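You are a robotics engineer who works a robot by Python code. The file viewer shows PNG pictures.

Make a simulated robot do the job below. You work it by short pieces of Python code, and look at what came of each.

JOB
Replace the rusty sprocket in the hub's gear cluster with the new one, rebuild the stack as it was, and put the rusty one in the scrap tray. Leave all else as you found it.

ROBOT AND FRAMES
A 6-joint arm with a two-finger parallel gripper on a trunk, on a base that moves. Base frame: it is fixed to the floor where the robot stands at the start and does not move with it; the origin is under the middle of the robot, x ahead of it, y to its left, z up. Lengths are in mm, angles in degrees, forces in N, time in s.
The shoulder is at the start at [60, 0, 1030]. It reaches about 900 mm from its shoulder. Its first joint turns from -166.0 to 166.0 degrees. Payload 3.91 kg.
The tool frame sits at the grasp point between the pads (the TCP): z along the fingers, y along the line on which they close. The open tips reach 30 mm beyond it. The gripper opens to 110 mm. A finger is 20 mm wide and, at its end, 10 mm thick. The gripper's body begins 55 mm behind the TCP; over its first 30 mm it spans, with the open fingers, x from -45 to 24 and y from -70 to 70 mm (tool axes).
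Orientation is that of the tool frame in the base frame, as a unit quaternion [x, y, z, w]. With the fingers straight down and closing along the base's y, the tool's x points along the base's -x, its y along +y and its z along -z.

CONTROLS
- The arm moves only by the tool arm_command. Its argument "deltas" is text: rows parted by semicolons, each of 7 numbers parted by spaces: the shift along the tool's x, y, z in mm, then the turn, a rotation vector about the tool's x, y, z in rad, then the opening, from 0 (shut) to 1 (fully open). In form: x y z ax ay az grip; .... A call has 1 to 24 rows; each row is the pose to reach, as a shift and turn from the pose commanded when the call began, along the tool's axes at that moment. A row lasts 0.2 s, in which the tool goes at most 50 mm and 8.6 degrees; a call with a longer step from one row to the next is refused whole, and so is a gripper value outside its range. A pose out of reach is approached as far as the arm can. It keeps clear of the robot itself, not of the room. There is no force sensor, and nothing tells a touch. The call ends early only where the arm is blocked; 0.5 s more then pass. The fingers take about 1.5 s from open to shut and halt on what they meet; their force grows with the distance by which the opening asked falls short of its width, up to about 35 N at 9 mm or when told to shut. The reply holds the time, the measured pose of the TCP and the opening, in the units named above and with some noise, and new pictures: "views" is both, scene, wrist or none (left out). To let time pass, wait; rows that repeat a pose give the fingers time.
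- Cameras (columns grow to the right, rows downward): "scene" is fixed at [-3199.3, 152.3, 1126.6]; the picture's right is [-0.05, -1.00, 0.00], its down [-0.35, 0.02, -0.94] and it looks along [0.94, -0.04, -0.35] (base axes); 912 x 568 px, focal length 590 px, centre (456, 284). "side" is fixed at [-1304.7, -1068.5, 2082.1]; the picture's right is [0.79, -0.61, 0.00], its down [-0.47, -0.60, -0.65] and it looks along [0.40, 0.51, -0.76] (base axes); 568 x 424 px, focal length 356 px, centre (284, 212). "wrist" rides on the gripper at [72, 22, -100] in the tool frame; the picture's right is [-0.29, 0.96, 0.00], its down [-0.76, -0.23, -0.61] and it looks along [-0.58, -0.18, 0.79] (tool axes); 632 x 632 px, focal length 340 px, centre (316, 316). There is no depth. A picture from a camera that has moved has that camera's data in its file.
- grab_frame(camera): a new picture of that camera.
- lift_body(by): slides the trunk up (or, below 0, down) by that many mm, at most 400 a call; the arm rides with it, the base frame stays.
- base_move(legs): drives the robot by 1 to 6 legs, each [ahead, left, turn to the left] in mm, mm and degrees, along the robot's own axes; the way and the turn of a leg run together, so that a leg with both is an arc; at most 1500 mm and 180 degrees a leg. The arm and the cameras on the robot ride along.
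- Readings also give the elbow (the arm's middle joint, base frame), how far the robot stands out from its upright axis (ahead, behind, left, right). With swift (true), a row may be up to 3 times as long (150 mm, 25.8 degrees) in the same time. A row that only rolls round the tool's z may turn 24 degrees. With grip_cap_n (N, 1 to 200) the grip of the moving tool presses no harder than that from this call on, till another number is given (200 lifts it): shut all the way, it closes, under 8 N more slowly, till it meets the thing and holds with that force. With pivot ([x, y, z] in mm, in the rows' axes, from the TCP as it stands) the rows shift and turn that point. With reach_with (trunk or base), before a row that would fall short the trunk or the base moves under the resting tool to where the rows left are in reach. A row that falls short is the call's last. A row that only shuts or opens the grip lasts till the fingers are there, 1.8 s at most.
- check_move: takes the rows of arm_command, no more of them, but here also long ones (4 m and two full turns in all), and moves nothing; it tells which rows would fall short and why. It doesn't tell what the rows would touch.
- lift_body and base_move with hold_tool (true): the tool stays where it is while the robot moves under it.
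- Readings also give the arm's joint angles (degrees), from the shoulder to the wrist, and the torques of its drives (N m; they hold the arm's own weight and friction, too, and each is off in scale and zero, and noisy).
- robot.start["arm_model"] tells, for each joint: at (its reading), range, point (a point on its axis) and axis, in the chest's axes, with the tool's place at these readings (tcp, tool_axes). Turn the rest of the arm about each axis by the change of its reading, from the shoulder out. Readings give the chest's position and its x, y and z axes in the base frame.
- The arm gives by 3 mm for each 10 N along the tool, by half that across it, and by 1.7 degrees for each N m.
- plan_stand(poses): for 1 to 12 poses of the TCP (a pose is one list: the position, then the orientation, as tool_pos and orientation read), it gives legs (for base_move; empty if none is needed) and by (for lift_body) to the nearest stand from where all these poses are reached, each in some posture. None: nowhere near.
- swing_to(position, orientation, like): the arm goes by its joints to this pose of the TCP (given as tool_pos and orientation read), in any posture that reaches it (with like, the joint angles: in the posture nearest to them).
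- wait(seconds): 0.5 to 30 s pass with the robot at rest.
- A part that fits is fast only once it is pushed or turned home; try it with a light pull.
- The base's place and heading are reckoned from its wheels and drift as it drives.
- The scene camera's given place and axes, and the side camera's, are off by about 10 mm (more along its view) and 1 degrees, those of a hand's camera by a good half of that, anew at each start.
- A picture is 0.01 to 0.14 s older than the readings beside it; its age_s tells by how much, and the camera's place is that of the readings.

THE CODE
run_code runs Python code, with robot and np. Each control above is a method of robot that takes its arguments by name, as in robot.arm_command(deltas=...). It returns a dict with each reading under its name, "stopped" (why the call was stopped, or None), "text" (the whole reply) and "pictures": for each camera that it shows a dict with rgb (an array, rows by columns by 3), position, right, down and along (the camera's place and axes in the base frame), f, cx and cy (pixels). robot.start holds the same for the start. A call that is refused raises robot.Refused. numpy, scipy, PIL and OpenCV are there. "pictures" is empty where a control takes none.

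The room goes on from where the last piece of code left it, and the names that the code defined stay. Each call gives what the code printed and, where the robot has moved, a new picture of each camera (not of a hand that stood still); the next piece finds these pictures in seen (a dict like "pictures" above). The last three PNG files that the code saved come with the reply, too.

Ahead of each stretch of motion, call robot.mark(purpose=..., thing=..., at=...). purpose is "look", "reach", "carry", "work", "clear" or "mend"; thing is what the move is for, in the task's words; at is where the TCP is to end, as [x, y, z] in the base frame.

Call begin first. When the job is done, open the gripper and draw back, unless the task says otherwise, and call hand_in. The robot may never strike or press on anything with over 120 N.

Request:
begin()

```text
The code runs in /workdir/runs/start0.
t: 0.0
tool_pos: [164.0, -393.4, 1108.4]
orientation: [-0.001, 1.0, 0.0, 0.0]
width: 110.0
joint angles: [75.2, 17.0, 0.0, 80.7, 0.0, 82.3, -75.2]
joint torques: [0.29, -11.5, 0.15, -6.81, 0.06, 0.17, -0.04]
elbow: [79.3, -73.8, 1387.6]
trunk travel left (down, up): [-470.0, 120.0]
robot x, y, heading: [1.6, 2.0, 0.2]
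stands out: [296.0, 296.0, 296.0, 463.0]
chest position: [-0.3, 0.7, 1030.7]
chest axes: [[1.0, 0.0, 0.0001], [0.0, 1.0, 0.0003], [-0.0001, -0.0003, 1.0]]
at 0 s; pictures: scene, wrist, side
```

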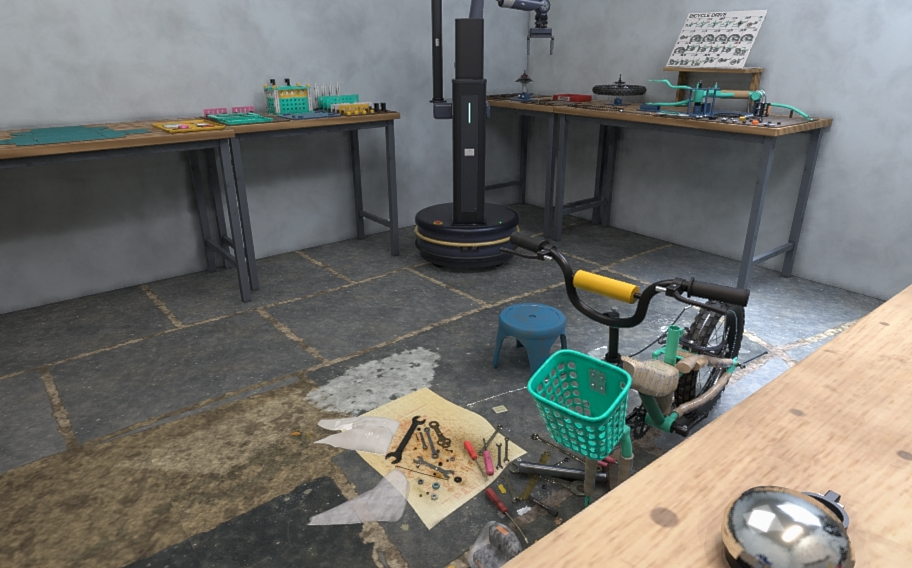

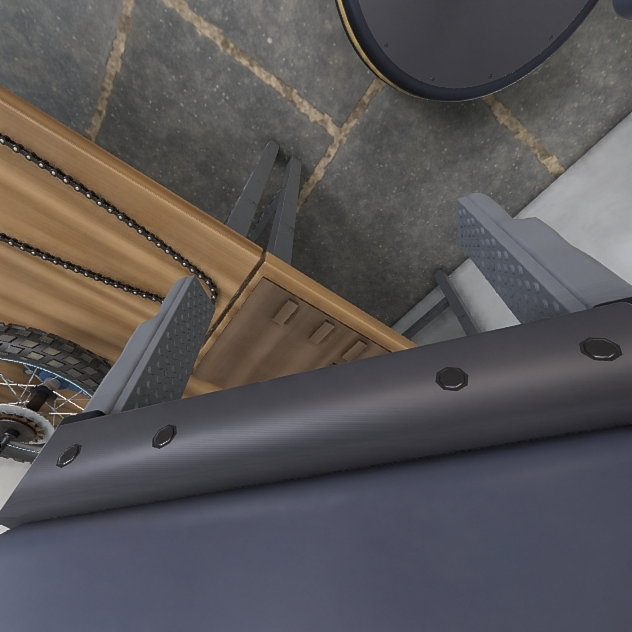

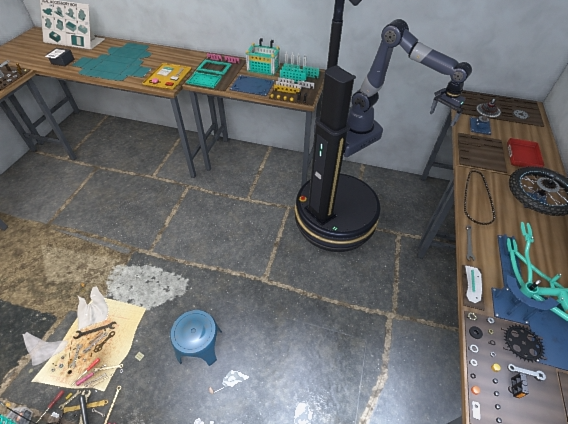

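```python
from PIL import Image
import cv2
s=robot.start
print(s.keys())
print(s['text'] if 'text' in s else '')
print(s['arm_model'])
for k,p in s['pictures'].items():
    print(k,{a:(b if a!='rgb' else b.shape) for a,b in p.items()})
def crop(p,box,sc,name):
    im=Image.fromarray(p['rgb']).crop(box)
    im=im.resize((int(im.width*sc),int(im.height*sc)),Image.BICUBIC); im.save(name)
crop(s['pictures']['side'],(430,70,568,230),7,'a.png')
crop(s['pictures']['scene'],(480,40,680,130),6,'b.png')
```

```text
dict_keys(['stopped', 'text', 't', 'tool_pos', 'orientation', 'width', 'joint angles', 'joint torques', 'elbow', 'trunk travel left (down, up)', 'robot x, y, heading', 'stands out', 'chest position', 'chest axes', 'pictures', 'arm_model'])
t: 0.0
tool_pos: [164.0, -393.4, 1108.4]
orientation: [-0.001, 1.0, 0.0, 0.0]
width: 110.0
joint angles: [75.2, 17.0, 0.0, 80.7, 0.0, 82.3, -75.2]
joint torques: [0.29, -11.5, 0.15, -6.81, 0.06, 0.17, -0.04]
elbow: [79.3, -73.8, 1387.6]
trunk travel left (down, up): [-470.0, 120.0]
robot x, y, heading: [1.6, 2.0, 0.2]
stands out: [296.0, 296.0, 296.0, 463.0]
chest position: [-0.3, 0.7, 1030.7]
chest axes: [[1.0, 0.0, 0.0001], [0.0, 1.0, 0.0003], [-0.0001, -0.0003, 1.0]]
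{'at': [75.22, 16.96, 0.0, 80.75, -0.01, 82.29, -75.22], 'range': [[-164.0, 164.0], [-84.0, 118.0], [0.0, 0.0], [2.0, 152.0], [-164.0, 164.0], [-115.0, 115.0], [-172.0, 172.0]], 'point': [[60.1, 0.3, -165.5], [60.1, 0.3, 0.2], [68.2, -30.4, 104.6], [79.9, -74.5, 357.1], [106.0, -173.6, 313.0], [163.8, -392.6, 282.4], [163.8, -392.6, 212.4]], 'axis': [[-0.0001, -0.0003, -1.0], [0.9669, 0.2551, -0.0002], [0.0, 0.0, 0.0], [0.9669, 0.2551, -0.0002], [0.2528, -0.9582, -0.1338], [0.9669, 0.2551, -0.0003], [-0.0002, -0.0004, -1.0]], 'slides': [False, False, False, False, False, False, False], 'tcp': [163.8, -392.6, 77.4], 'tool_axes': [[-1.0, 0.0, 0.0002], [0.0, 1.0, -0.0004], [-0.0002, -0.0004, -1.0]]}
scene {'position': array([-3199.3,   152.3,  1126.6]), 'right': array([-0.0469, -0.9989,  0.    ]), 'down': array([-0.3484,  0.0164, -0.9372]), 'along': array([ 0.9362, -0.044 , -0.3488]), 'f': 590.1, 'cx': 456.0, 'cy': 284.0, 'age_s': 0.115, 'rgb': (568, 912, 3)}
wrist {'position': array([  90.8, -371.9, 1208.2]), 'right': array([2.912e-01, 9.567e-01, 5.000e-04]), 'down': array([ 0.7601, -0.2317,  0.6071]), 'along': array([ 0.5809, -0.1764, -0.7946]), 'f': 340.0, 'cx': 316.0, 'cy': 316.0, 'age_s': 0.021, 'rgb': (632, 632, 3)}
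side {'position': array([-1304.7, -1068.5,  2082.1]), 'right': array([ 0.7894, -0.6139,  0.    ]), 'down': array([-0.4684, -0.6023, -0.6464]), 'along': array([ 0.3969,  0.5103, -0.763 ]), 'f': 355.9, 'cx': 284.0, 'cy': 212.0, 'age_s': 0.053, 'rgb': (424, 568, 3)}
at 0 s; pictures: a.png, b.png
```

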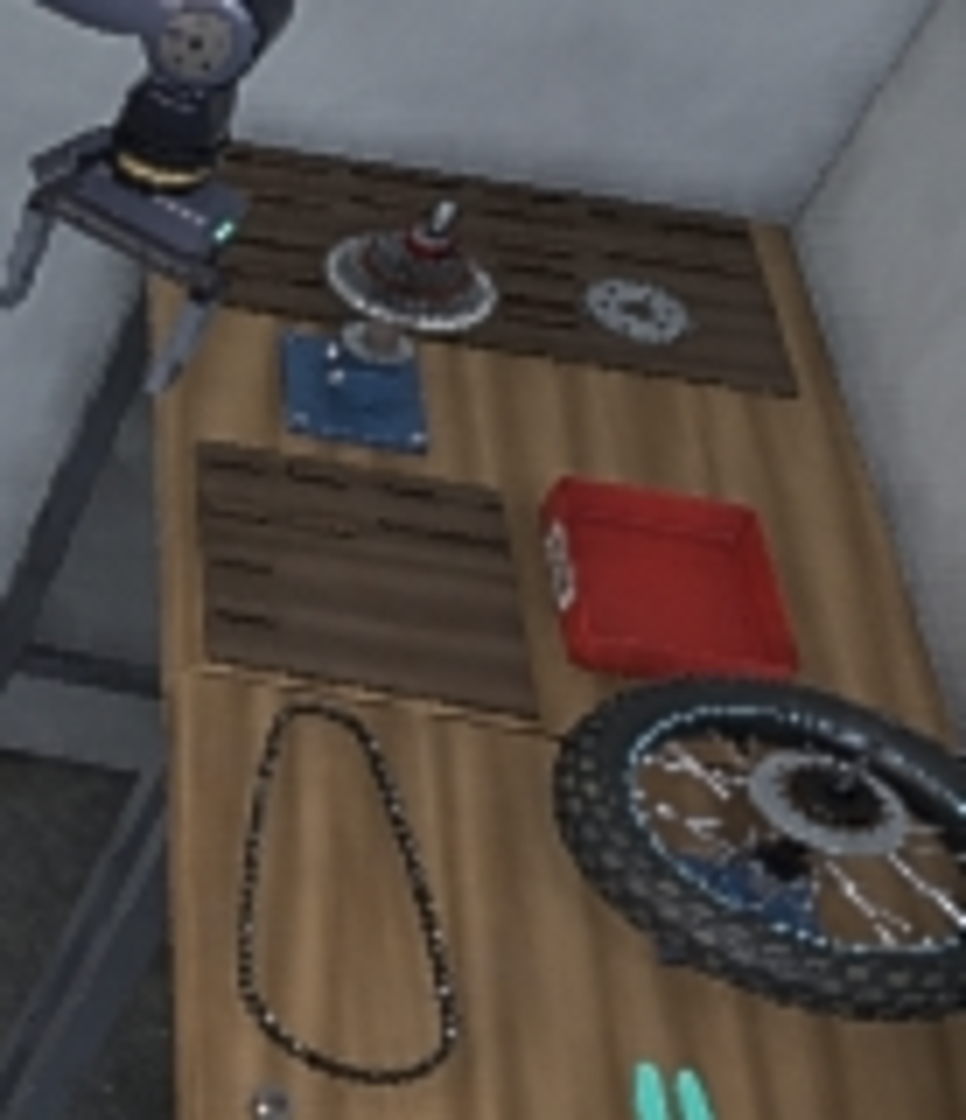

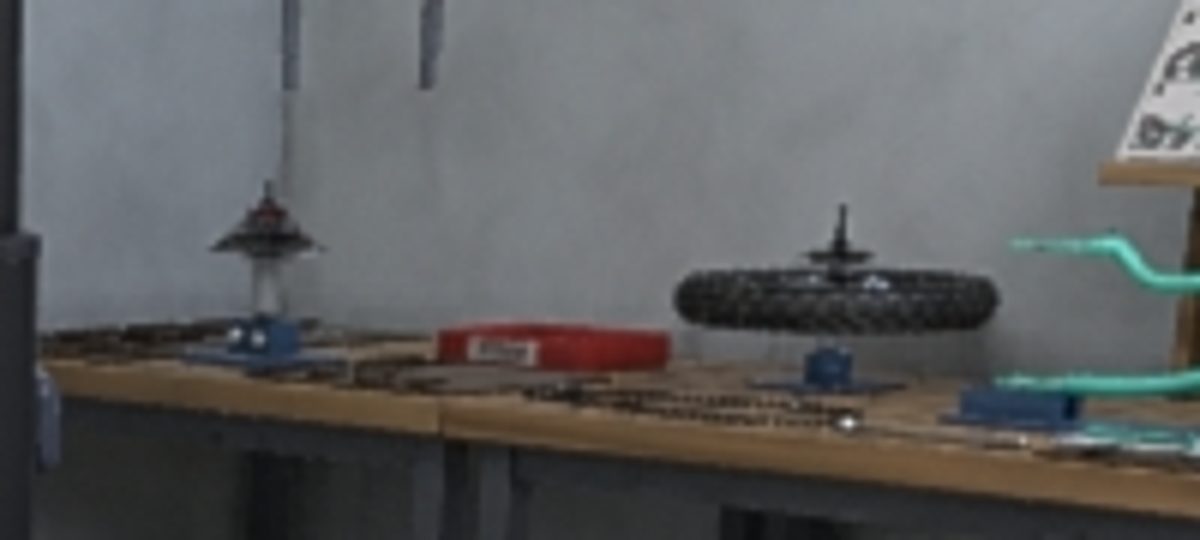

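```python
def ray(p,u,v):
    d=np.array(p['along'])+np.array(p['right'])*(u-p['cx'])/p['f']+np.array(p['down'])*(v-p['cy'])/p['f']
    return np.array(p['position'],float), d/np.linalg.norm(d)
def tri(*rs):
    A=np.zeros((3,3));b=np.zeros(3)
    for o,d in rs:
        M=np.eye(3)-np.outer(d,d);A+=M;b+=M@o
    x=np.linalg.solve(A,b)
    return x,[np.linalg.norm(np.cross(x-o,d)) for o,d in rs]
def onz(p,u,v,z):
    o,d=ray(p,u,v);return o+d*(z-o[2])/d[2]
def proj(p,X):
    X=np.array(X,float)-p['position']
    z=X@p['along']
    return np.stack([p['cx']+p['f']*(X@p['right'])/z,p['cy']+p['f']*(X@p['down'])/z],-1)
S=s['pictures']['side'];C=s['pictures']['scene'];W=s['pictures']['wrist']
sd=lambda x,y:ray(S,430+x/7,70+y/7)
sc=lambda x,y:ray(C,480+x/6,40+y/6)
np.set_printoptions(precision=1,suppress=True)
print('axle top',tri(sd(447,205),sc(268,181)))
print('cass',tri(sd(413,281),sc(268,247)))
print('wheel axle',tri(sd(860,760),sc(843,205)))
print('finger',tri(sd(5,300),sc(290,90)),tri(sd(157,392),sc(427,88)))
print('table seam',tri(sd(170,665),sc(440,400)),tri(sd(170,665),ray(W,265,251)))
print('tray',tri(sd(570,655),sc(575,335)))
for z in [760,800,830]:
  print(z)
  for n,(x,y) in dict(new=(635,310),vice=(355,390),tray=(670,590),m1=(197,441),m2=(502,487),m3=(540,717),m4=(205,668),f1=(750,222),f2=(797,397),f3=(230,310),f4=(225,145),corner=(790,225)).items():
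    print(n,onz(S,430+x/7,70+y/7,z))
```

```text
axle top (array([ 523. , -444.6, 1083.9]), [np.float64(15.48723527652204), np.float64(15.48723527652205)])
cass (array([ 522.8, -447.4, 1021.9]), [np.float64(15.646967985731346), np.float64(15.646967985731377)])
wheel axle (array([ 190.6, -915.5, 1073.5]), [np.float64(5.470325499080152), np.float64(5.470325499080166)])
finger (array([  52.4, -384. , 1163.7]), [np.float64(12.213239802688275), np.float64(12.213239802688417)]) (array([  44.1, -502.1, 1165.4]), [np.float64(12.712351561613575), np.float64(12.712351561613735)])
table seam (array([ 155. , -547. ,  904.5]), [np.float64(6.677941216063675), np.float64(6.677941216063729)]) (array([ 274.5, -502.8,  795.5]), [np.float64(7.639958065368276), np.float64(7.639958065368293)])
tray (array([ 331.6, -718.2,  948.2]), [np.float64(14.953307174194194), np.float64(14.953307174193952)])
760
new [1067.4 -464.8  760. ]
vice [ 759.9 -377.2  760. ]
tray [ 722.1 -684.8  760. ]
m1 [ 588.5 -335.2  760. ]
m2 [ 737.  -529.7  760. ]
m3 [ 501.  -700.5  760. ]
m4 [ 345.9 -509.7  760. ]
f1 [1288.1 -456.9  760. ]
f2 [1055.4 -619.8  760. ]
f3 [ 777.6 -239.5  760. ]
f4 [1013.6  -73.9  760. ]
corner [1313.  -482.6  760. ]
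800
new [ 995.6 -483.1  800. ]
vice [ 697.4 -398.1  800. ]
tray [ 660.8 -696.4  800. ]
m1 [ 531.2 -357.4  800. ]
m2 [ 675.2 -546.   800. ]
m3 [ 446.3 -711.6  800. ]
m4 [ 296.  -526.6  800. ]
f1 [1209.7 -475.4  800. ]
f2 [ 984.  -633.3  800. ]
f3 [ 714.6 -264.6  800. ]
f4 [ 943.5 -104.   800. ]
corner [1233.8 -500.3  800. ]
830
new [ 941.8 -496.8  830. ]
vice [ 650.6 -413.8  830. ]
tray [ 614.8 -705.1  830. ]
m1 [ 488.3 -374.   830. ]
m2 [ 628.9 -558.2  830. ]
m3 [ 405.4 -720.   830. ]
m4 [ 258.5 -539.2  830. ]
f1 [1150.9 -489.3  830. ]
f2 [ 930.4 -643.5  830. ]
f3 [ 667.4 -283.4  830. ]
f4 [ 890.9 -126.6  830. ]
corner [1174.4 -513.6  830. ]
at 0 s; pictures: none, as the robot has not moved
```

```python
from scipy.spatial.transform import Rotation as R
from scipy.optimize import least_squares
def rotcam(p,rv,dp=np.zeros(3)):
    q=dict(p);r=R.from_rotvec(rv)
    for k in ['right','down','along']: q[k]=r.apply(p[k])
    q['position']=p['position']+dp
    return q
t1=np.array([164,-393.4+60,1078.4]);t2=np.array([164,-393.4-60,1078.4])
sp=lambda x,y:(430+x/7,70+y/7)
cp=lambda x,y:(480+x/6,40+y/6)
pairs=[(sp(447,205),cp(268,181)),(sp(413,281),cp(268,247)),(sp(860,760),cp(843,205)),(sp(170,665),cp(440,400))]
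def res(x):
    S2=rotcam(S,x[:3]);C2=rotcam(C,x[3:6])
    r=[*(proj(S2,t1)-sp(5,300)),*(proj(S2,t2)-sp(157,392)),*(proj(C2,t1)-cp(290,90)),*(proj(C2,t2)-cp(427,88))]
    for a,b in pairs:
        X,_=tri(ray(S2,*a),ray(C2,*b)); r+=[*(proj(S2,X)-a),*(proj(C2,X)-b)]
    X,_=tri(ray(S2,*sp(170,665)),ray(C2,*cp(440,400)),ray(W,265,251)); r+=list((proj(W,X)-(265,251))/4)
    return np.array(r+list(x/0.0175*0.7))
o=least_squares(res,np.zeros(6));print(np.degrees(o.x),o.fun)
S2=rotcam(S,o.x[:3]);C2=rotcam(C,o.x[3:6])
for a,b in pairs: print(tri(ray(S2,*a),ray(C2,*b)))
X,_=tri(ray(S2,*sp(170,665)),ray(C2,*cp(440,400)),ray(W,265,251));print(X,_)
z=X[2]
for uv in [(0,88),(265,251),(415,345)]: print(onz(W,*uv,z))
for n,(x,y) in dict(new=(635,310),vice=(355,390),tray=(670,590),m1=(197,441),m2=(502,487),m3=(540,717),m4=(205,668),f1=(750,222),f2=(797,397),f3=(230,310),f4=(225,145),corner=(790,225),edge=(148,280)).items():
    print(n,onz(S2,430+x/7,70+y/7,z))
Image.fromarray(W['rgb']).crop((180,230,430,410)).resize((1000,720),Image.BICUBIC).save('a.png')
crop(S,(280,0,568,260),4,'b.png')
```

```text
[-0.1 -0.2  0.3  0.8  1.5  1. ] [ 0.6  0.7 -0.  -0.5  0.1 -0.1 -0.3 -0.1  0.   0.1 -0.  -0.  -0.1 -0.2
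  0.2  0.1 -0.1 -0.3  0.2  0.1  0.1  0.2 -0.1 -0.1 -0.4  1.1 -0.1 -0.1
  0.2  0.6  1.   0.7]
(array([ 692.5, -388.9,  982.7]), [np.float64(0.3469941760835093), np.float64(0.3469941760835309)])
(array([ 691. , -391.8,  916.8]), [np.float64(1.193676635531407), np.float64(1.1936766355316877)])
(array([ 356. , -895.1,  964.6]), [np.float64(1.2863460302845036), np.float64(1.2863460302847283)])
(array([ 281.6, -501. ,  800. ]), [np.float64(1.0431681226055372), np.float64(1.0431681226053355)])
[ 271.2 -499.4  801.6] [np.float64(6.738789027706663), np.float64(1.3216346220928112), np.float64(6.203539868576815)]
[  23.3 -679.8  801.6]
[ 265.8 -494.9  801.6]
[ 490.8 -326.8  801.6]
new [1003.  -470.2  801.6]
vice [ 701.7 -387.3  801.6]
tray [ 667.5 -686.3  801.6]
m1 [ 534.1 -347.8  801.6]
m2 [ 680.7 -535.6  801.6]
m3 [ 451.8 -703.1  801.6]
m4 [ 299.  -518.8  801.6]
f1 [1218.9 -461.   801.6]
f2 [ 992.7 -620.9  801.6]
f3 [ 717.8 -253.5  801.6]
f4 [946.8 -91.  801.6]
corner [1243.4 -485.8  801.6]
edge [ 699.1 -181.8  801.6]
at 0 s; pictures: a.png, b.png
```

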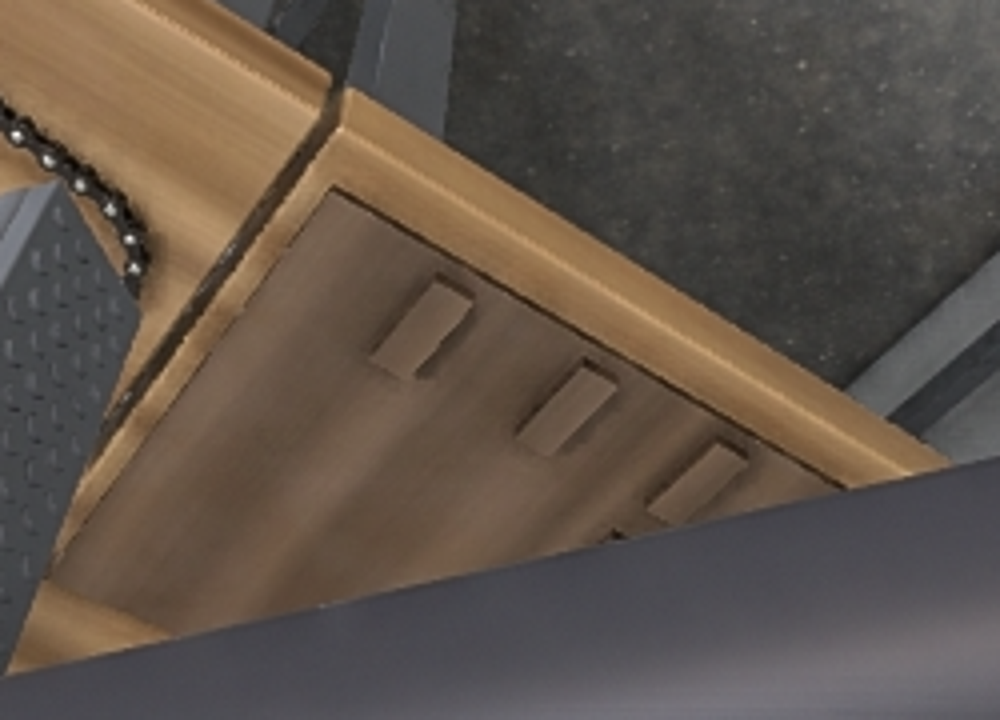

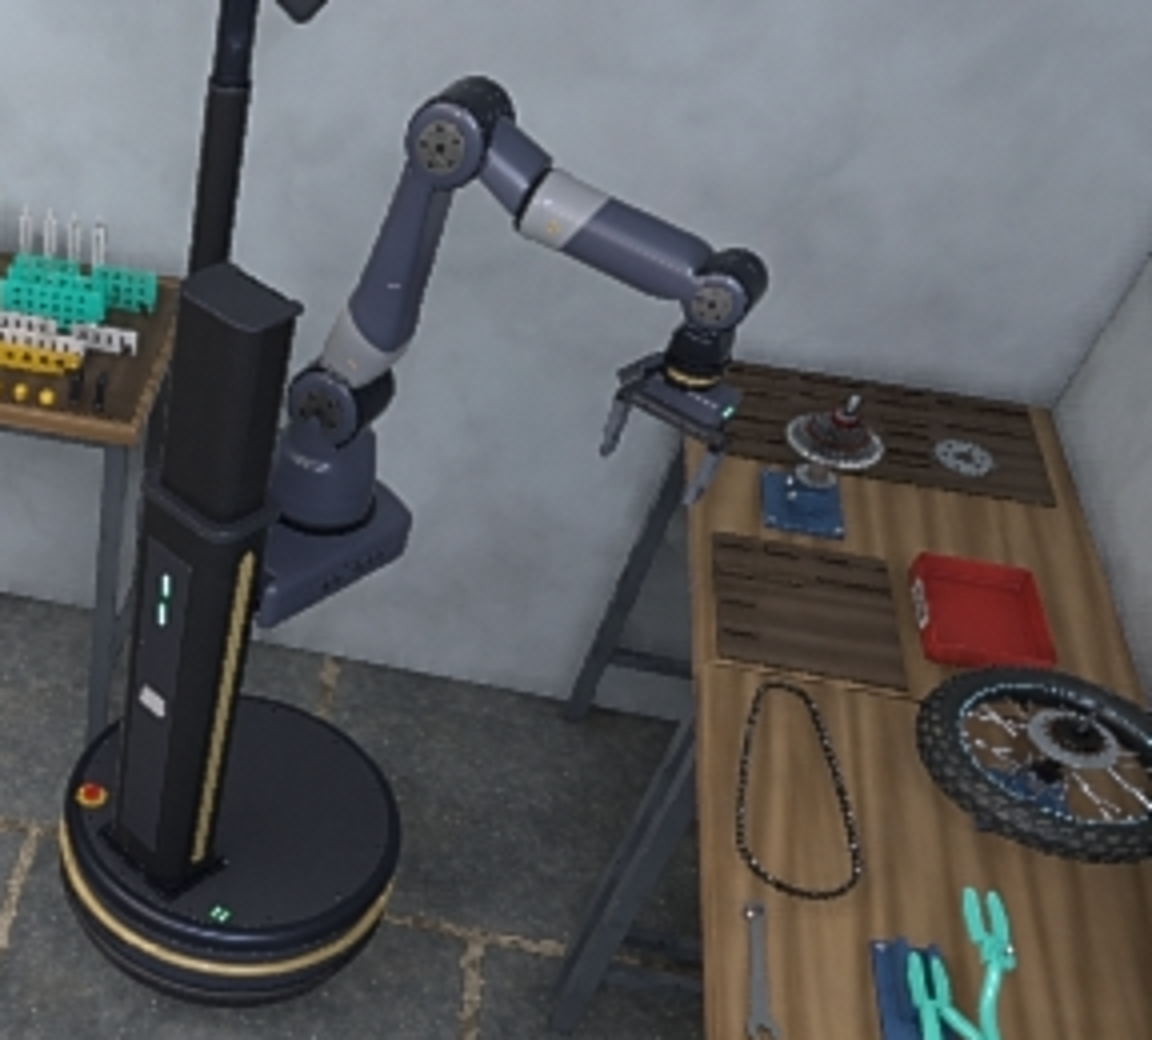

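```python
a=np.arctan2(-326.8+679.8,490.8-23.3);print(np.degrees(a))
U=np.array([np.cos(a),np.sin(a),0]);N=np.array([np.sin(a),-np.cos(a),0])
un=lambda X:np.array([X@U,X@N,X[2]])
bp=lambda x,y:(280+x/4,y/4)
for n,(x,y) in dict(wall1=(0,595),wall2=(560,703),leg=(575,717),leg2=(560,1030),oleg=(95,740)).items():
    X=onz(S2,*bp(x,y),0);print(n,X,un(X))
for n,(x,y) in dict(new=(635,310),vice=(355,390),tray=(670,590),m1=(197,441),m2=(502,487),m3=(540,717),m4=(205,668),f1=(750,222),f2=(797,397),f3=(230,310),f4=(225,145),corner=(790,225),edge=(148,280)).items():
    print(n,un(onz(S2,430+x/7,70+y/7,801)))
print('hub',un(np.array([692,-390,982.])))
print('other table corner',un(onz(S2,*bp(130,430),800)),un(onz(S2,*bp(185,280),800)))
def qdown(yaw):  # yaw: direction (deg, base) toward which the wrist camera side faces away, i.e. -tool x
    return (R.from_euler('z',yaw,degrees=True)*R.from_quat([0,1,0,0])).as_quat()
ps=[[692,-390,1060],[692,-390,900],[1003,-470,815],[1003,-470,900],[667,-686,860],[400,-560,820],[600,-480,820],[830,-250,820]]
r=robot.plan_stand(poses=[list(p)+list(qdown(-53)) for p in ps]);print(r)
```

```text
37.0557317177815
wall1 [203.8 942.    0. ] [ 730.3 -629.     0. ]
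wall2 [929.  -50.7   0. ] [710.8 600.2   0. ]
leg [920.1 -96.6   0. ] [676.1 631.5   0. ]
leg2 [ 273.7 -573.3    0. ] [-127.   622.4    0. ]
oleg [ 81.9 458.3   0. ] [ 341.5 -316.4    0. ]
new [518.1 980.1 801. ]
vice [327.6 732.3 801. ]
tray [120.  950.4 801. ]
m1 [217.5 599.6 801. ]
m2 [221.4 837.9 801. ]
m3 [-62.3 833.7 801. ]
m4 [-73.3 594.4 801. ]
f1 [ 696.  1102.8  801. ]
f2 [ 419.  1094.2  801. ]
f3 [421.1 635.1 801. ]
f4 [701.9 643.4 801. ]
corner [ 700.7 1137.4  801. ]
edge [449.4 566.6 801. ]
hub [317.2 728.2 982. ]
other table corner [ 242.6 -274.1  800. ] [ 726.3 -280.4  800. ]
{'stopped': None, 'text': 'legs: [[525.0, -150.0, 0.0]]\nby: 100.0', 'legs': [[525.0, -150.0, 0.0]], 'by': 100.0, 'pictures': {}}
at 0 s; pictures: scene, wrist, side
```

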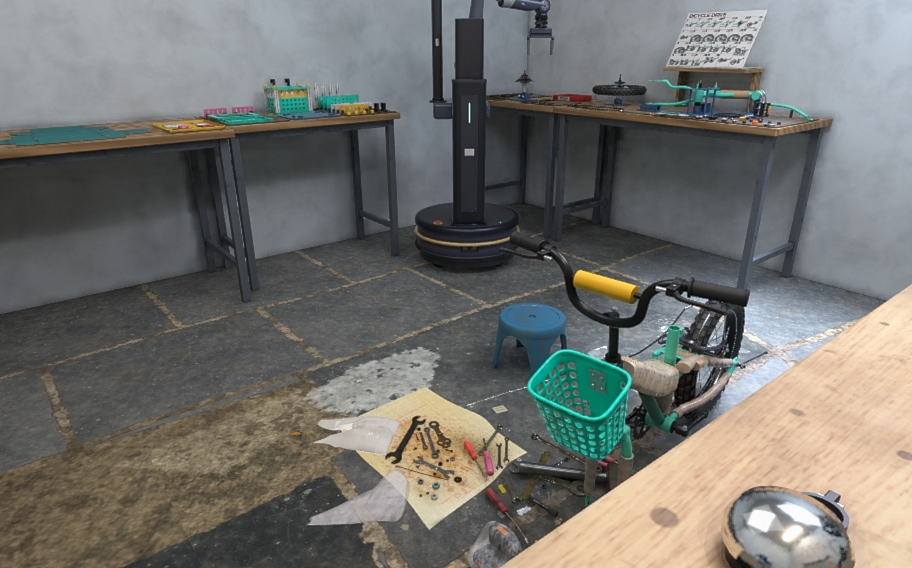

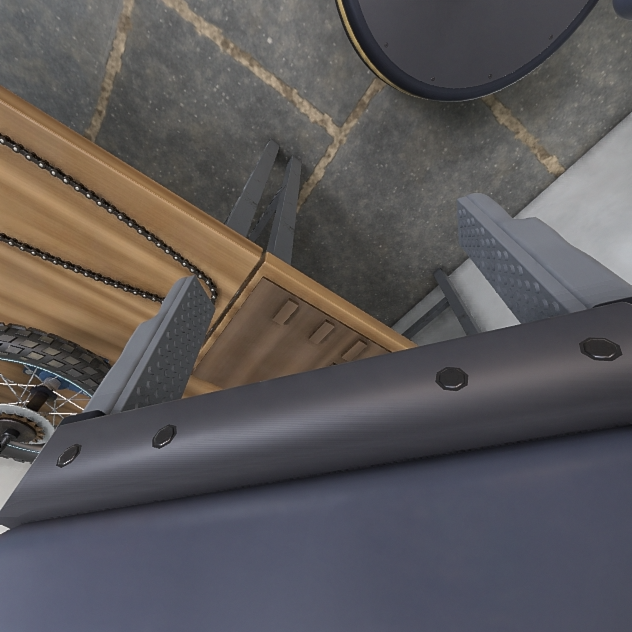

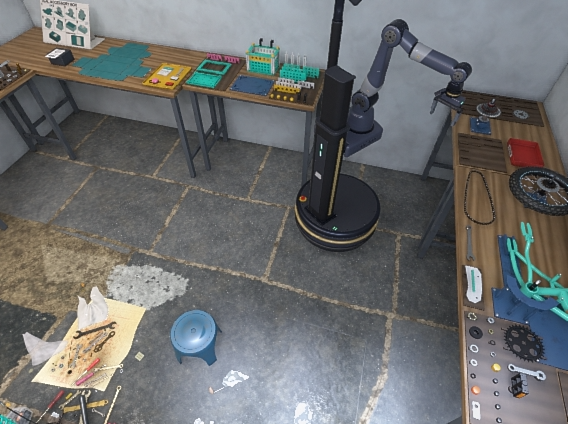

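```python
robot.mark(purpose="reach",thing="hub's gear cluster",at=[596,-468,1108])
r=robot.base_move(legs=[[432,-75,0]])
print(r['text'])
```

```text
t: 2.8
tool_pos: [605.4, -467.5, 1106.9]
orientation: [-0.001, 1.0, 0.0, 0.0]
width: 110.0
joint angles: [75.2, 16.9, 0.0, 80.7, 0.0, 82.3, -75.2]
joint torques: [0.62, -12.21, 0.13, -6.69, 0.17, 0.1, -0.09]
elbow: [521.9, -150.7, 1387.4]
trunk travel left (down, up): [-470.0, 120.0]
robot x, y, heading: [442.0, -80.0, 0.1]
stands out: [296.0, 296.0, 296.0, 463.0]
chest position: [440.9, -77.4, 1030.6]
chest axes: [[1.0, 0.0018, 0.0002], [-0.0018, 1.0, 0.0003], [-0.0002, -0.0003, 1.0]]
at 3 s; pictures: scene, wrist, side
```

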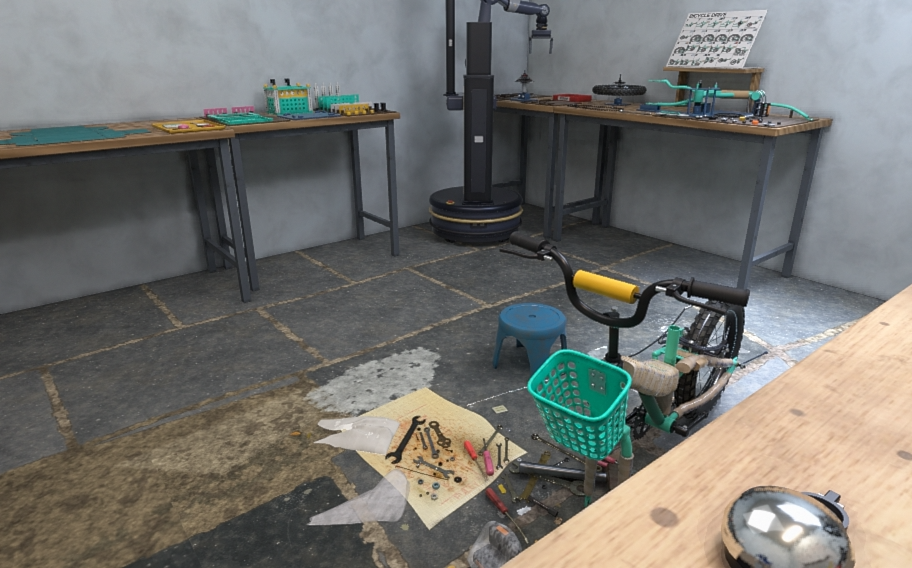

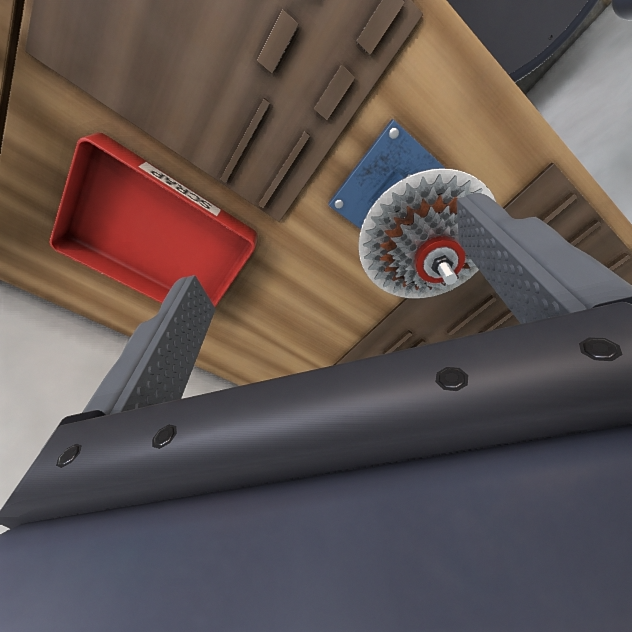

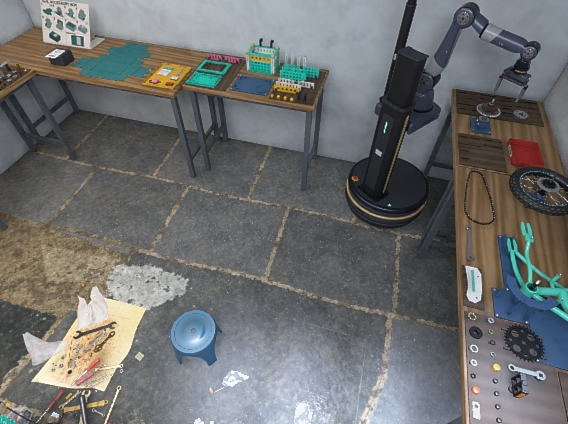

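```python
def grab(cam='wrist',n=4):
    ps=[]
    for i in range(n):
        r=robot.grab_frame(camera=cam); ps.append(r['pictures'][cam])
    q=dict(ps[-1]); q['rgb']=np.clip(np.mean([p['rgb'].astype(float) for p in ps],0)+.5,0,255).astype(np.uint8)
    for k in ['position','right','down','along']: q[k]=np.mean([p[k] for p in ps],0)
    q['r']=r
    return q
P1=grab(n=6)
print(P1['r']['text'])
print({k:v for k,v in P1.items() if k not in('rgb','r')})
crop(P1,(350,155,510,315),7,'a.png')
crop(P1,(200,0,632,380),2.6,'b.png')
S1=grab('side',6)
crop(S1,(445,75,555,175),9,'c.png')
```

```text
taken
{'position': array([ 532.8, -446.8, 1208. ]), 'right': array([ 0.3,  1. , -0. ]), 'down': array([ 0.8, -0.2,  0.6]), 'along': array([ 0.6, -0.2, -0.8]), 'f': 340.0, 'cx': 316.0, 'cy': 316.0, 'age_s': 0.053}
at 3 s; pictures: a.png, b.png, c.png
```

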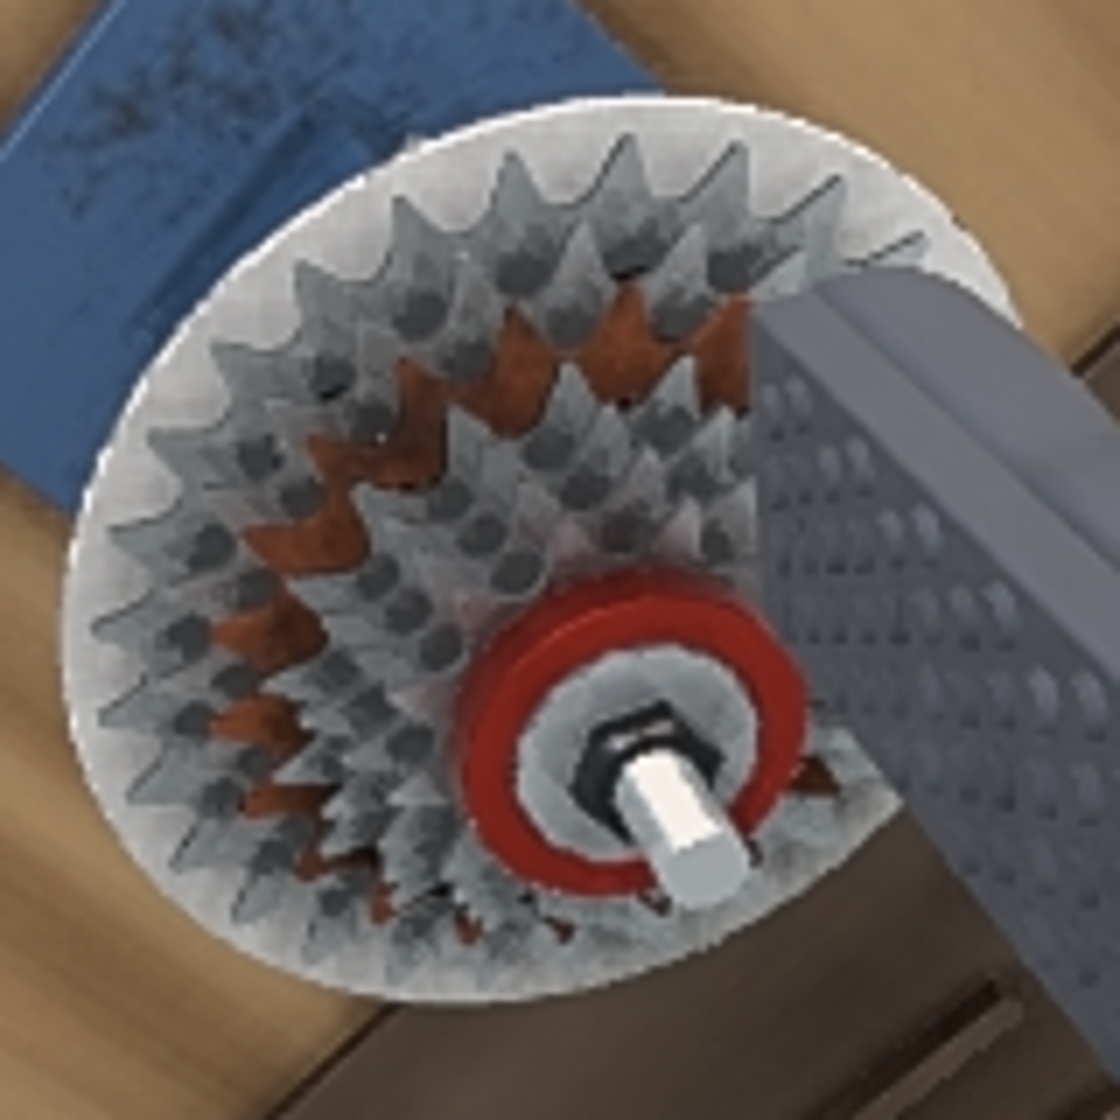

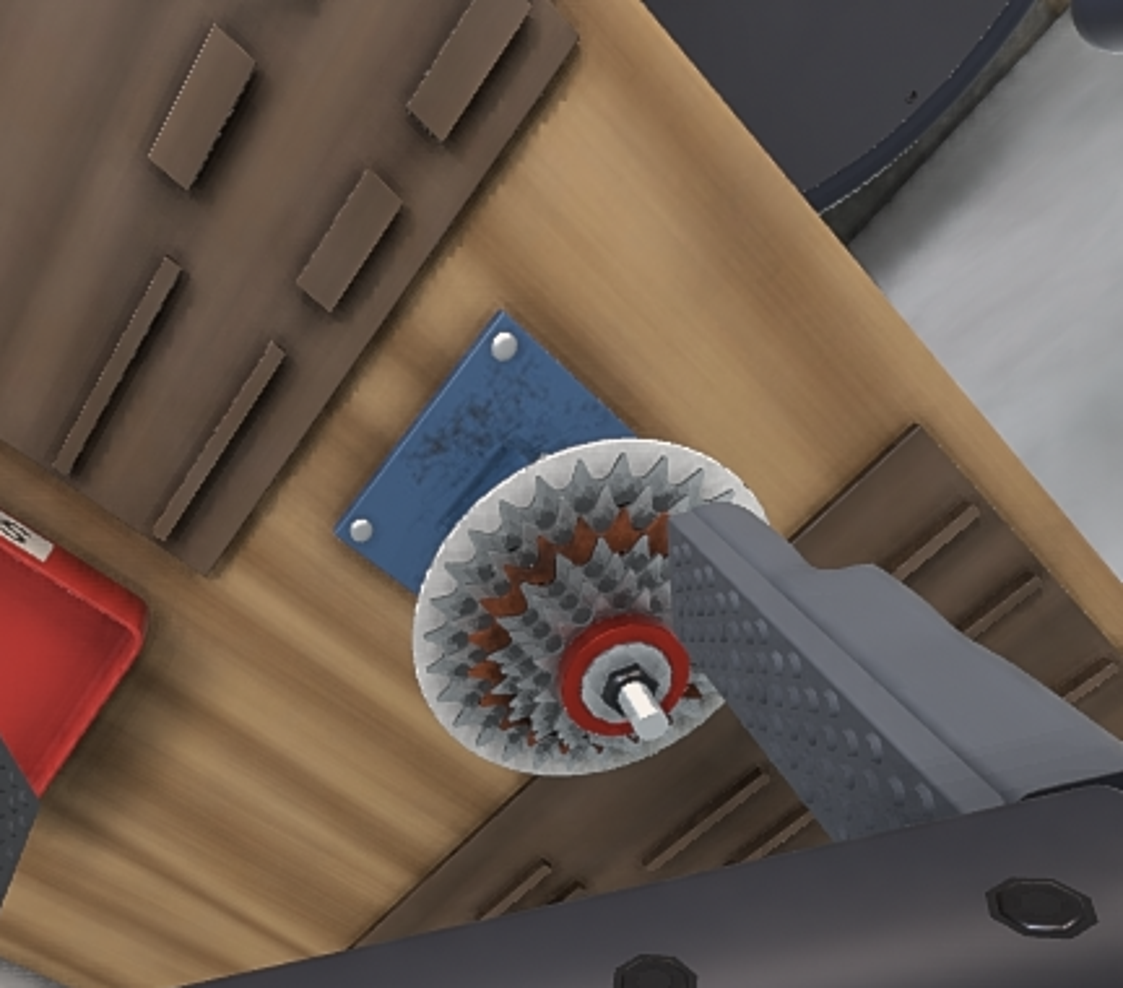

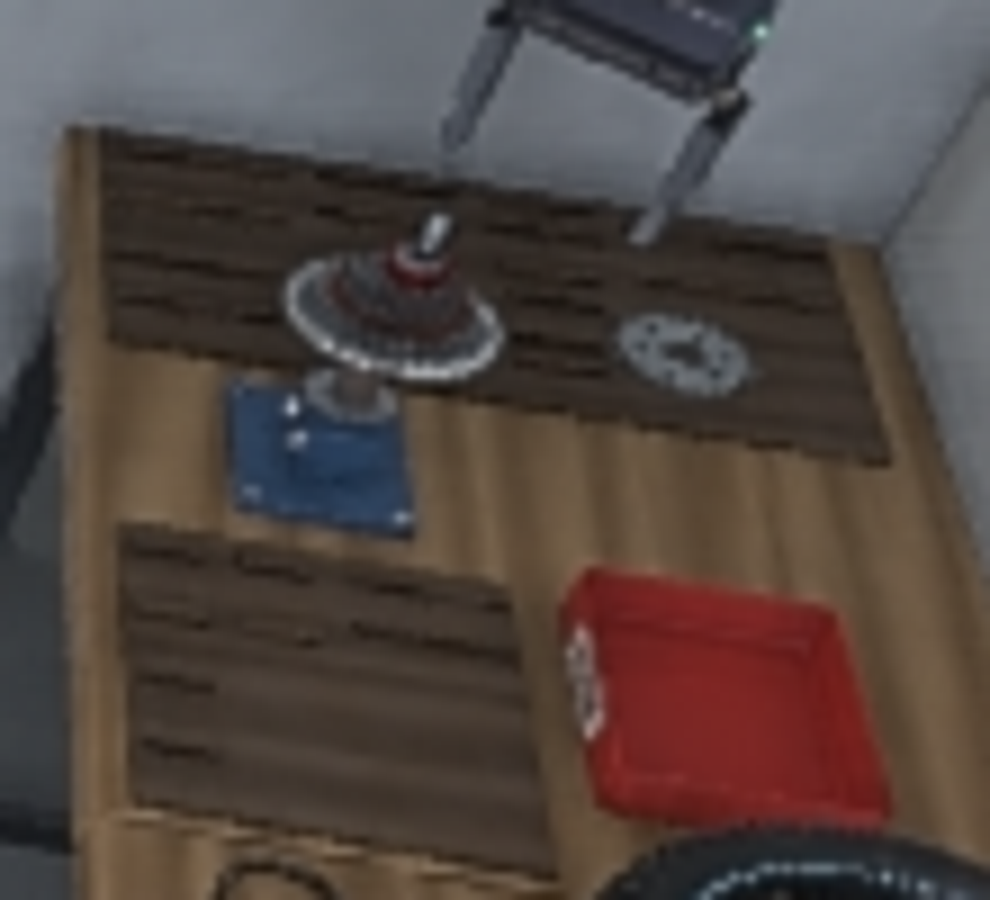

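```python
np.set_printoptions(precision=3,suppress=True)
for i in range(6):
    r=robot.grab_frame(camera='wrist');p=r['pictures']['wrist'];print(p['position'],p['right'],p['along'])
print(r.keys())
print(W['position'],W['right'],W['down'],W['along'])
np.set_printoptions(precision=1,suppress=True)
ap=lambda x,y:(350+x/7,155+y/7)
print('axle top',tri(ray(P1,*ap(706,868)),ray(S2,*sp(447,205)),ray(C2,*cp(268,181))))
for z in [940,950,960,980]:
    a_=onz(P1,*ap(466,760),z);b_=onz(P1,*ap(806,715),z);print(z,(a_+b_)/2,np.linalg.norm(a_-b_),onz(P1,*ap(706,868),z))
bp=lambda x,y:(200+x/2.6,y/2.6)
for n,pts in dict(b1=[(215,24),(256,62),(187,190),(148,155)],b2=[(371,169),(404,202),(329,311),(296,283)],b3=[(408,106),(442,141)],r1=[(175,262),(62,470)],r2=[(279,346),(160,537)],vice=[(500,313),(335,535)],f1=[(976,510),(895,575)],f2=[(1036,580)],f3=[(762,775),(645,865)],f4=[(545,865)]).items():
    print(n,[un(onz(P1,*bp(*q),812)) for q in pts])
```

```text
[ 532.8 -446.8 1208. ] [ 0.288  0.958 -0.   ] [ 0.582 -0.175 -0.794]
[ 532.8 -446.8 1208. ] [ 0.288  0.958 -0.   ] [ 0.582 -0.175 -0.794]
[ 532.8 -446.8 1208. ] [ 0.288  0.958 -0.   ] [ 0.582 -0.175 -0.794]
[ 532.8 -446.8 1208. ] [ 0.288  0.958 -0.   ] [ 0.582 -0.175 -0.794]
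[ 532.8 -446.8 1208. ] [ 0.288  0.958 -0.   ] [ 0.582 -0.175 -0.794]
[ 532.8 -446.8 1208. ] [ 0.288  0.958 -0.   ] [ 0.582 -0.175 -0.794]
dict_keys(['stopped', 'text', 'taken', 'pictures'])
[  90.8 -371.9 1208.2] [0.291 0.957 0.001] [ 0.76  -0.232  0.607] [ 0.581 -0.176 -0.795]
axle top (array([ 692.9, -388.2,  982.8]), [np.float64(1.3880999946274337), np.float64(0.337231582814362), np.float64(1.0664830881005858)])
940 [ 701.6 -382.8  940. ] 41.9047505734396 [ 723.8 -375.3  940. ]
950 [ 695.3 -385.2  950. ] 40.341140477415756 [ 716.7 -378.   950. ]
960 [ 689.  -387.6  960. ] 38.77753038139188 [ 709.5 -380.6  960. ]
980 [ 676.4 -392.3  980. ] 35.65031018934417 [ 695.3 -386.   980. ]
b1 [array([113.6, 668.8, 812. ]), array([130. , 668.7, 812. ]), array([129.8, 712.8, 812. ]), array([113.2, 712.4, 812. ])]
b2 [array([180.1, 668.4, 812. ]), array([196. , 668.8, 812. ]), array([194.9, 712.9, 812. ]), array([179. , 712.9, 812. ])]
b3 [array([179.3, 647. , 812. ]), array([195.4, 647.3, 812. ])]
r1 [array([137.8, 734.5, 812. ]), array([138.1, 828.9, 812. ])]
r2 [array([186.2, 734.4, 812. ]), array([187.3, 829.1, 812. ])]
vice [array([249.4, 673.9, 812. ]), array([250.7, 781.6, 812. ])]
f1 [array([473.6, 604.5, 812. ]), array([472.1, 642.7, 812. ])]
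f2 [array([527.4, 605.3, 812. ])]
f3 [array([517.4, 749. , 812. ]), array([516.1, 829.1, 812. ])]
f4 [array([468.8, 863.7, 812. ])]
at 3 s; pictures: none, as the robot has not moved
```

```python
def Rdown(yaw): return R.from_euler('z',yaw,degrees=True)*R.from_quat([0,1,0,0])
class St: pass
st=St(); st.p=np.array([605.5,-468.2,1107.8]); st.R=Rdown(-0.1); st.g=110.; st.yaw=-0.1; st.log=[]
def send(poses,views='none',**kw):
    # poses: list of (p,R,opening mm), absolute; split into calls of 24 rows
    r=None
    for i in range(0,len(poses),24):
        ch=poses[i:i+24];rows=[]
        for p,Rr,g in ch:
            d=st.R.inv().apply(np.array(p)-st.p);a=(st.R.inv()*Rr).as_rotvec()
            rows.append(' '.join('%.3f'%x for x in d)+' '+' '.join('%.5f'%x for x in a)+' %.4f'%np.clip(g/110,0,1))
        r=robot.arm_command(deltas='; '.join(rows),views=views if i+24>=len(poses) else 'none',**kw)
        st.p=np.array(ch[-1][0],float);st.R=ch[-1][1];st.g=ch[-1][2]
        st.log.append((st.p.copy(),st.R,r)); st.r=r
        if r['stopped']:
            print('STOPPED',r['stopped']);print(r['text']);break
    return r
def show(r=None):
    r=r or st.r
    e=(R.from_quat(r['orientation'])*st.R.inv()).as_rotvec(degrees=True)
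    print('t',r['t'],'cmd',st.p,'meas-cmd',np.array(r['tool_pos'])-st.p,'rot',np.round(e,2).tolist(),'w',r['width'],'\n  J',r['joint angles'],'\n  tq',r['joint torques'],'chest',r['chest position'],'stop',r['stopped'])
def path(wps,v=40,w=7.5,blend=25,acc=14,vend=None):
    # wps: list of (p,yaw,opening); smooth path with rounded corners and eased speed
    P=[np.r_[st.p,st.yaw,st.g]]+[np.r_[np.array(p,float),y,g] for p,y,g in wps]
    P=np.array(P)
    def L(a,b): return max(np.linalg.norm(b[:3]-a[:3]),abs(b[3]-a[3])*v/w,abs(b[4]-a[4])*v/16,1e-6)
    pts=[P[0]]
    for i in range(1,len(P)-1):
        la,lb=L(P[i-1],P[i]),L(P[i],P[i+1]);bl=blend[i-1] if hasattr(blend,'__len__') else blend
        A=P[i]+(P[i-1]-P[i])*min(bl/la,.5);B=P[i]+(P[i+1]-P[i])*min(bl/lb,.5)
        for t in np.linspace(0,1,9): pts.append((1-t)**2*A+2*t*(1-t)*P[i]+t*t*B)
    pts.append(P[-1]);pts=np.array(pts)
    s_=np.r_[0,np.cumsum([L(a,b) for a,b in zip(pts[:-1],pts[1:])])];T=s_[-1]
    n=1
    while True:
        k=np.arange(n);sp_=np.minimum(v,np.minimum(acc*(k+.7),acc*(n-k-.5)*(1 if vend is None else vend)))
        if sp_.sum()>=T:break
        n+=1
    ss=np.cumsum(sp_)*T/sp_.sum()
    Q=np.array([np.interp(ss,s_,pts[:,j]) for j in range(5)]).T
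    return Q
def go(wps,views='none',kw={},**k):
    Q=path(wps,**k)
    r=send([(q[:3],Rdown(q[3]),q[4]) for q in Q],views=views,**kw); st.yaw=Q[-1][3]
    show(r);return r
YAW=-53.
robot.mark(purpose="reach",thing="lock ring of the gear cluster",at=[692,-388,1040])
r=go([([692,-388,1040],YAW,110)])
P2=grab(n=5)
crop(P2,(216,120,416,320),5.5,'a.png')
print(P2['position'])
```

```text
t 5.2 cmd [ 692. -388. 1040.] meas-cmd [-1.4 -0.2 -0.8] rot [-0.21, 0.1, 0.54] w 110.0 
  J [58.5, 14.3, 0.0, 96.2, -0.2, 69.4, -5.8] 
  tq [0.49, -9.54, 0.15, -6.6, 0.2, 0.06, -0.12] chest [441.0, -77.3, 1030.6] stop None
[ 663.9 -316.4 1141. ]
at 5 s; pictures: scene, wrist, side, a.png
```

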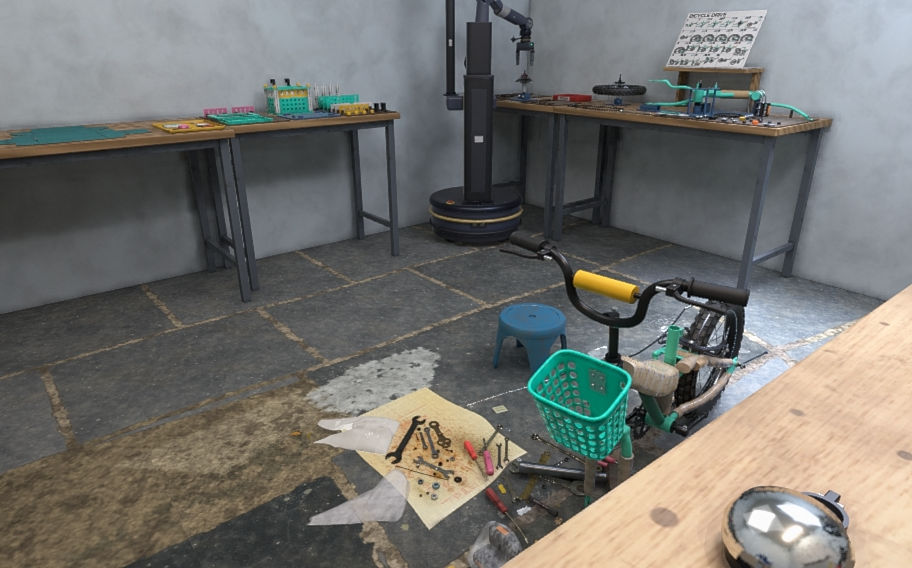

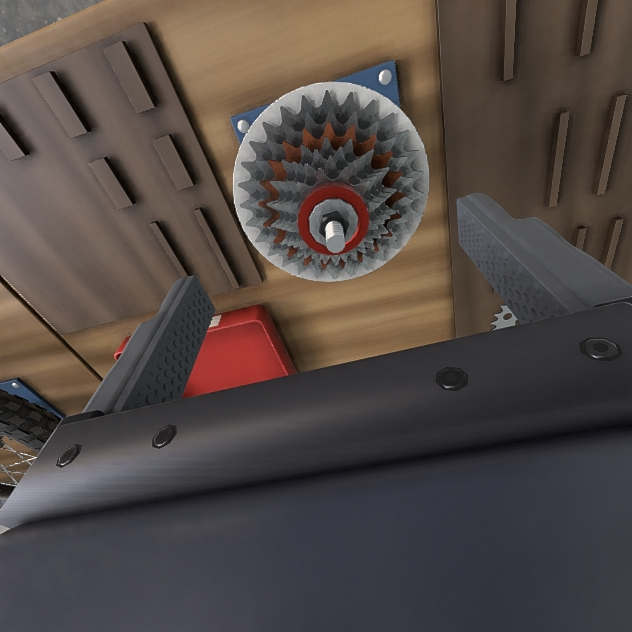

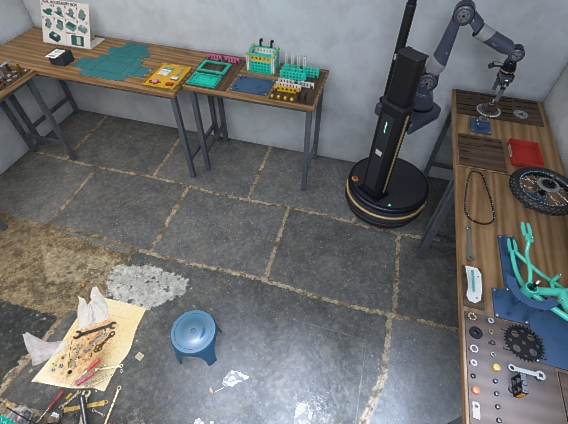

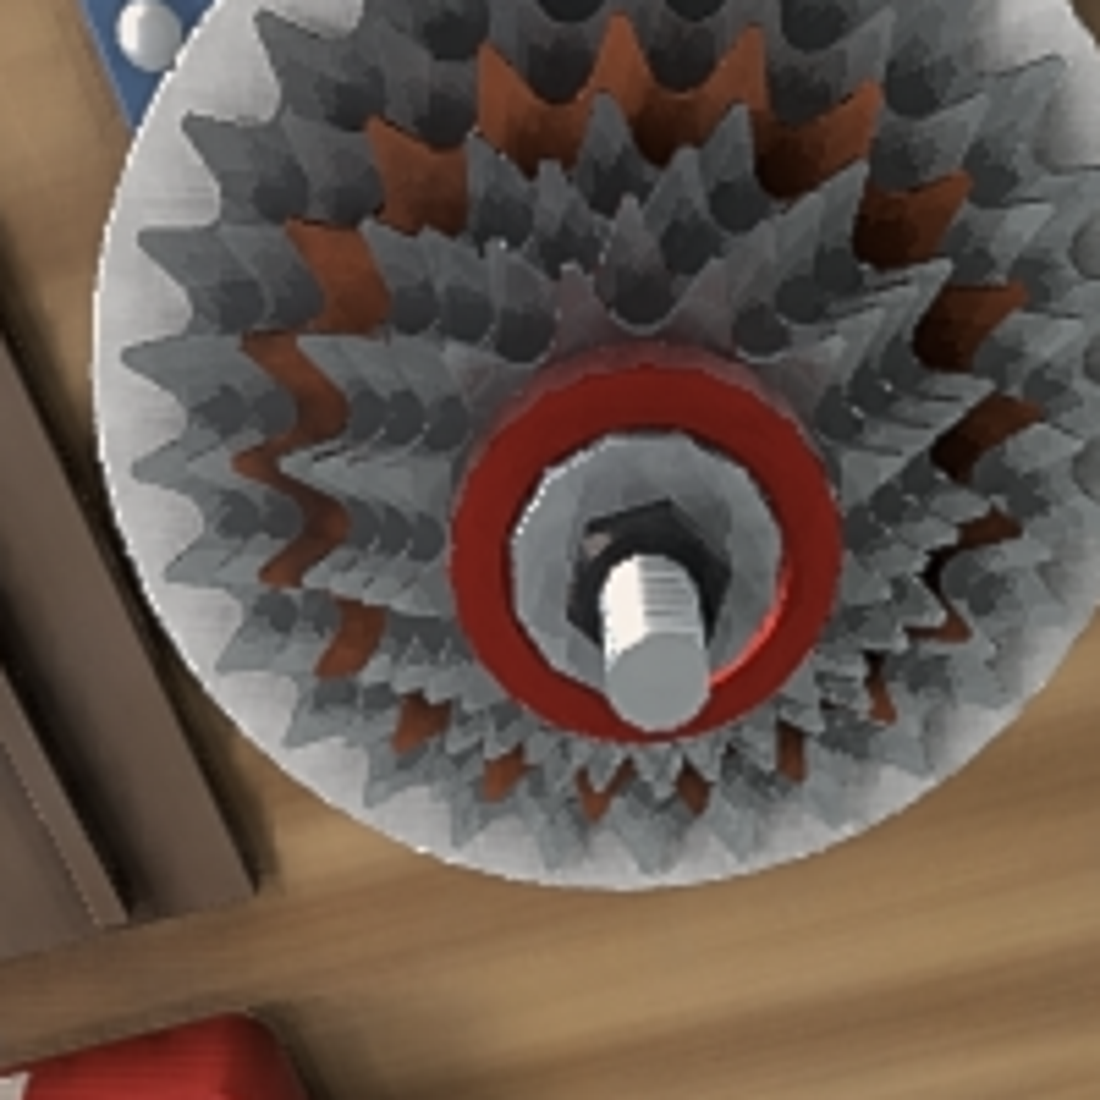

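```python
def gridcrop(p,box,sc,name,step=10,pts=None,gamma=1.0,grid=False):
    im=p['rgb'][box[1]:box[3],box[0]:box[2]].astype(np.float32)/255
    im=(np.clip(im,0,1)**gamma*255).astype(np.uint8)
    im=cv2.resize(im,None,fx=sc,fy=sc,interpolation=cv2.INTER_CUBIC)
    if pts is not None:
        for col,pp in pts:
            for u,v in np.atleast_2d(pp):
                cv2.circle(im,(int(round((u-box[0])*sc*16)),int(round((v-box[1])*sc*16))),20,col,-1,cv2.LINE_AA,4)
    Image.fromarray(im).save(name)
gridcrop(P2,(0,0,290,310),4,'a.png',gamma=.8)
gridcrop(P2,(350,0,632,350),4,'b.png',gamma=.8)
gridcrop(P2,(226,72,436,292),6,'c.png',gamma=.8)
```

```text
at 5 s; pictures: a.png, b.png, c.png
```

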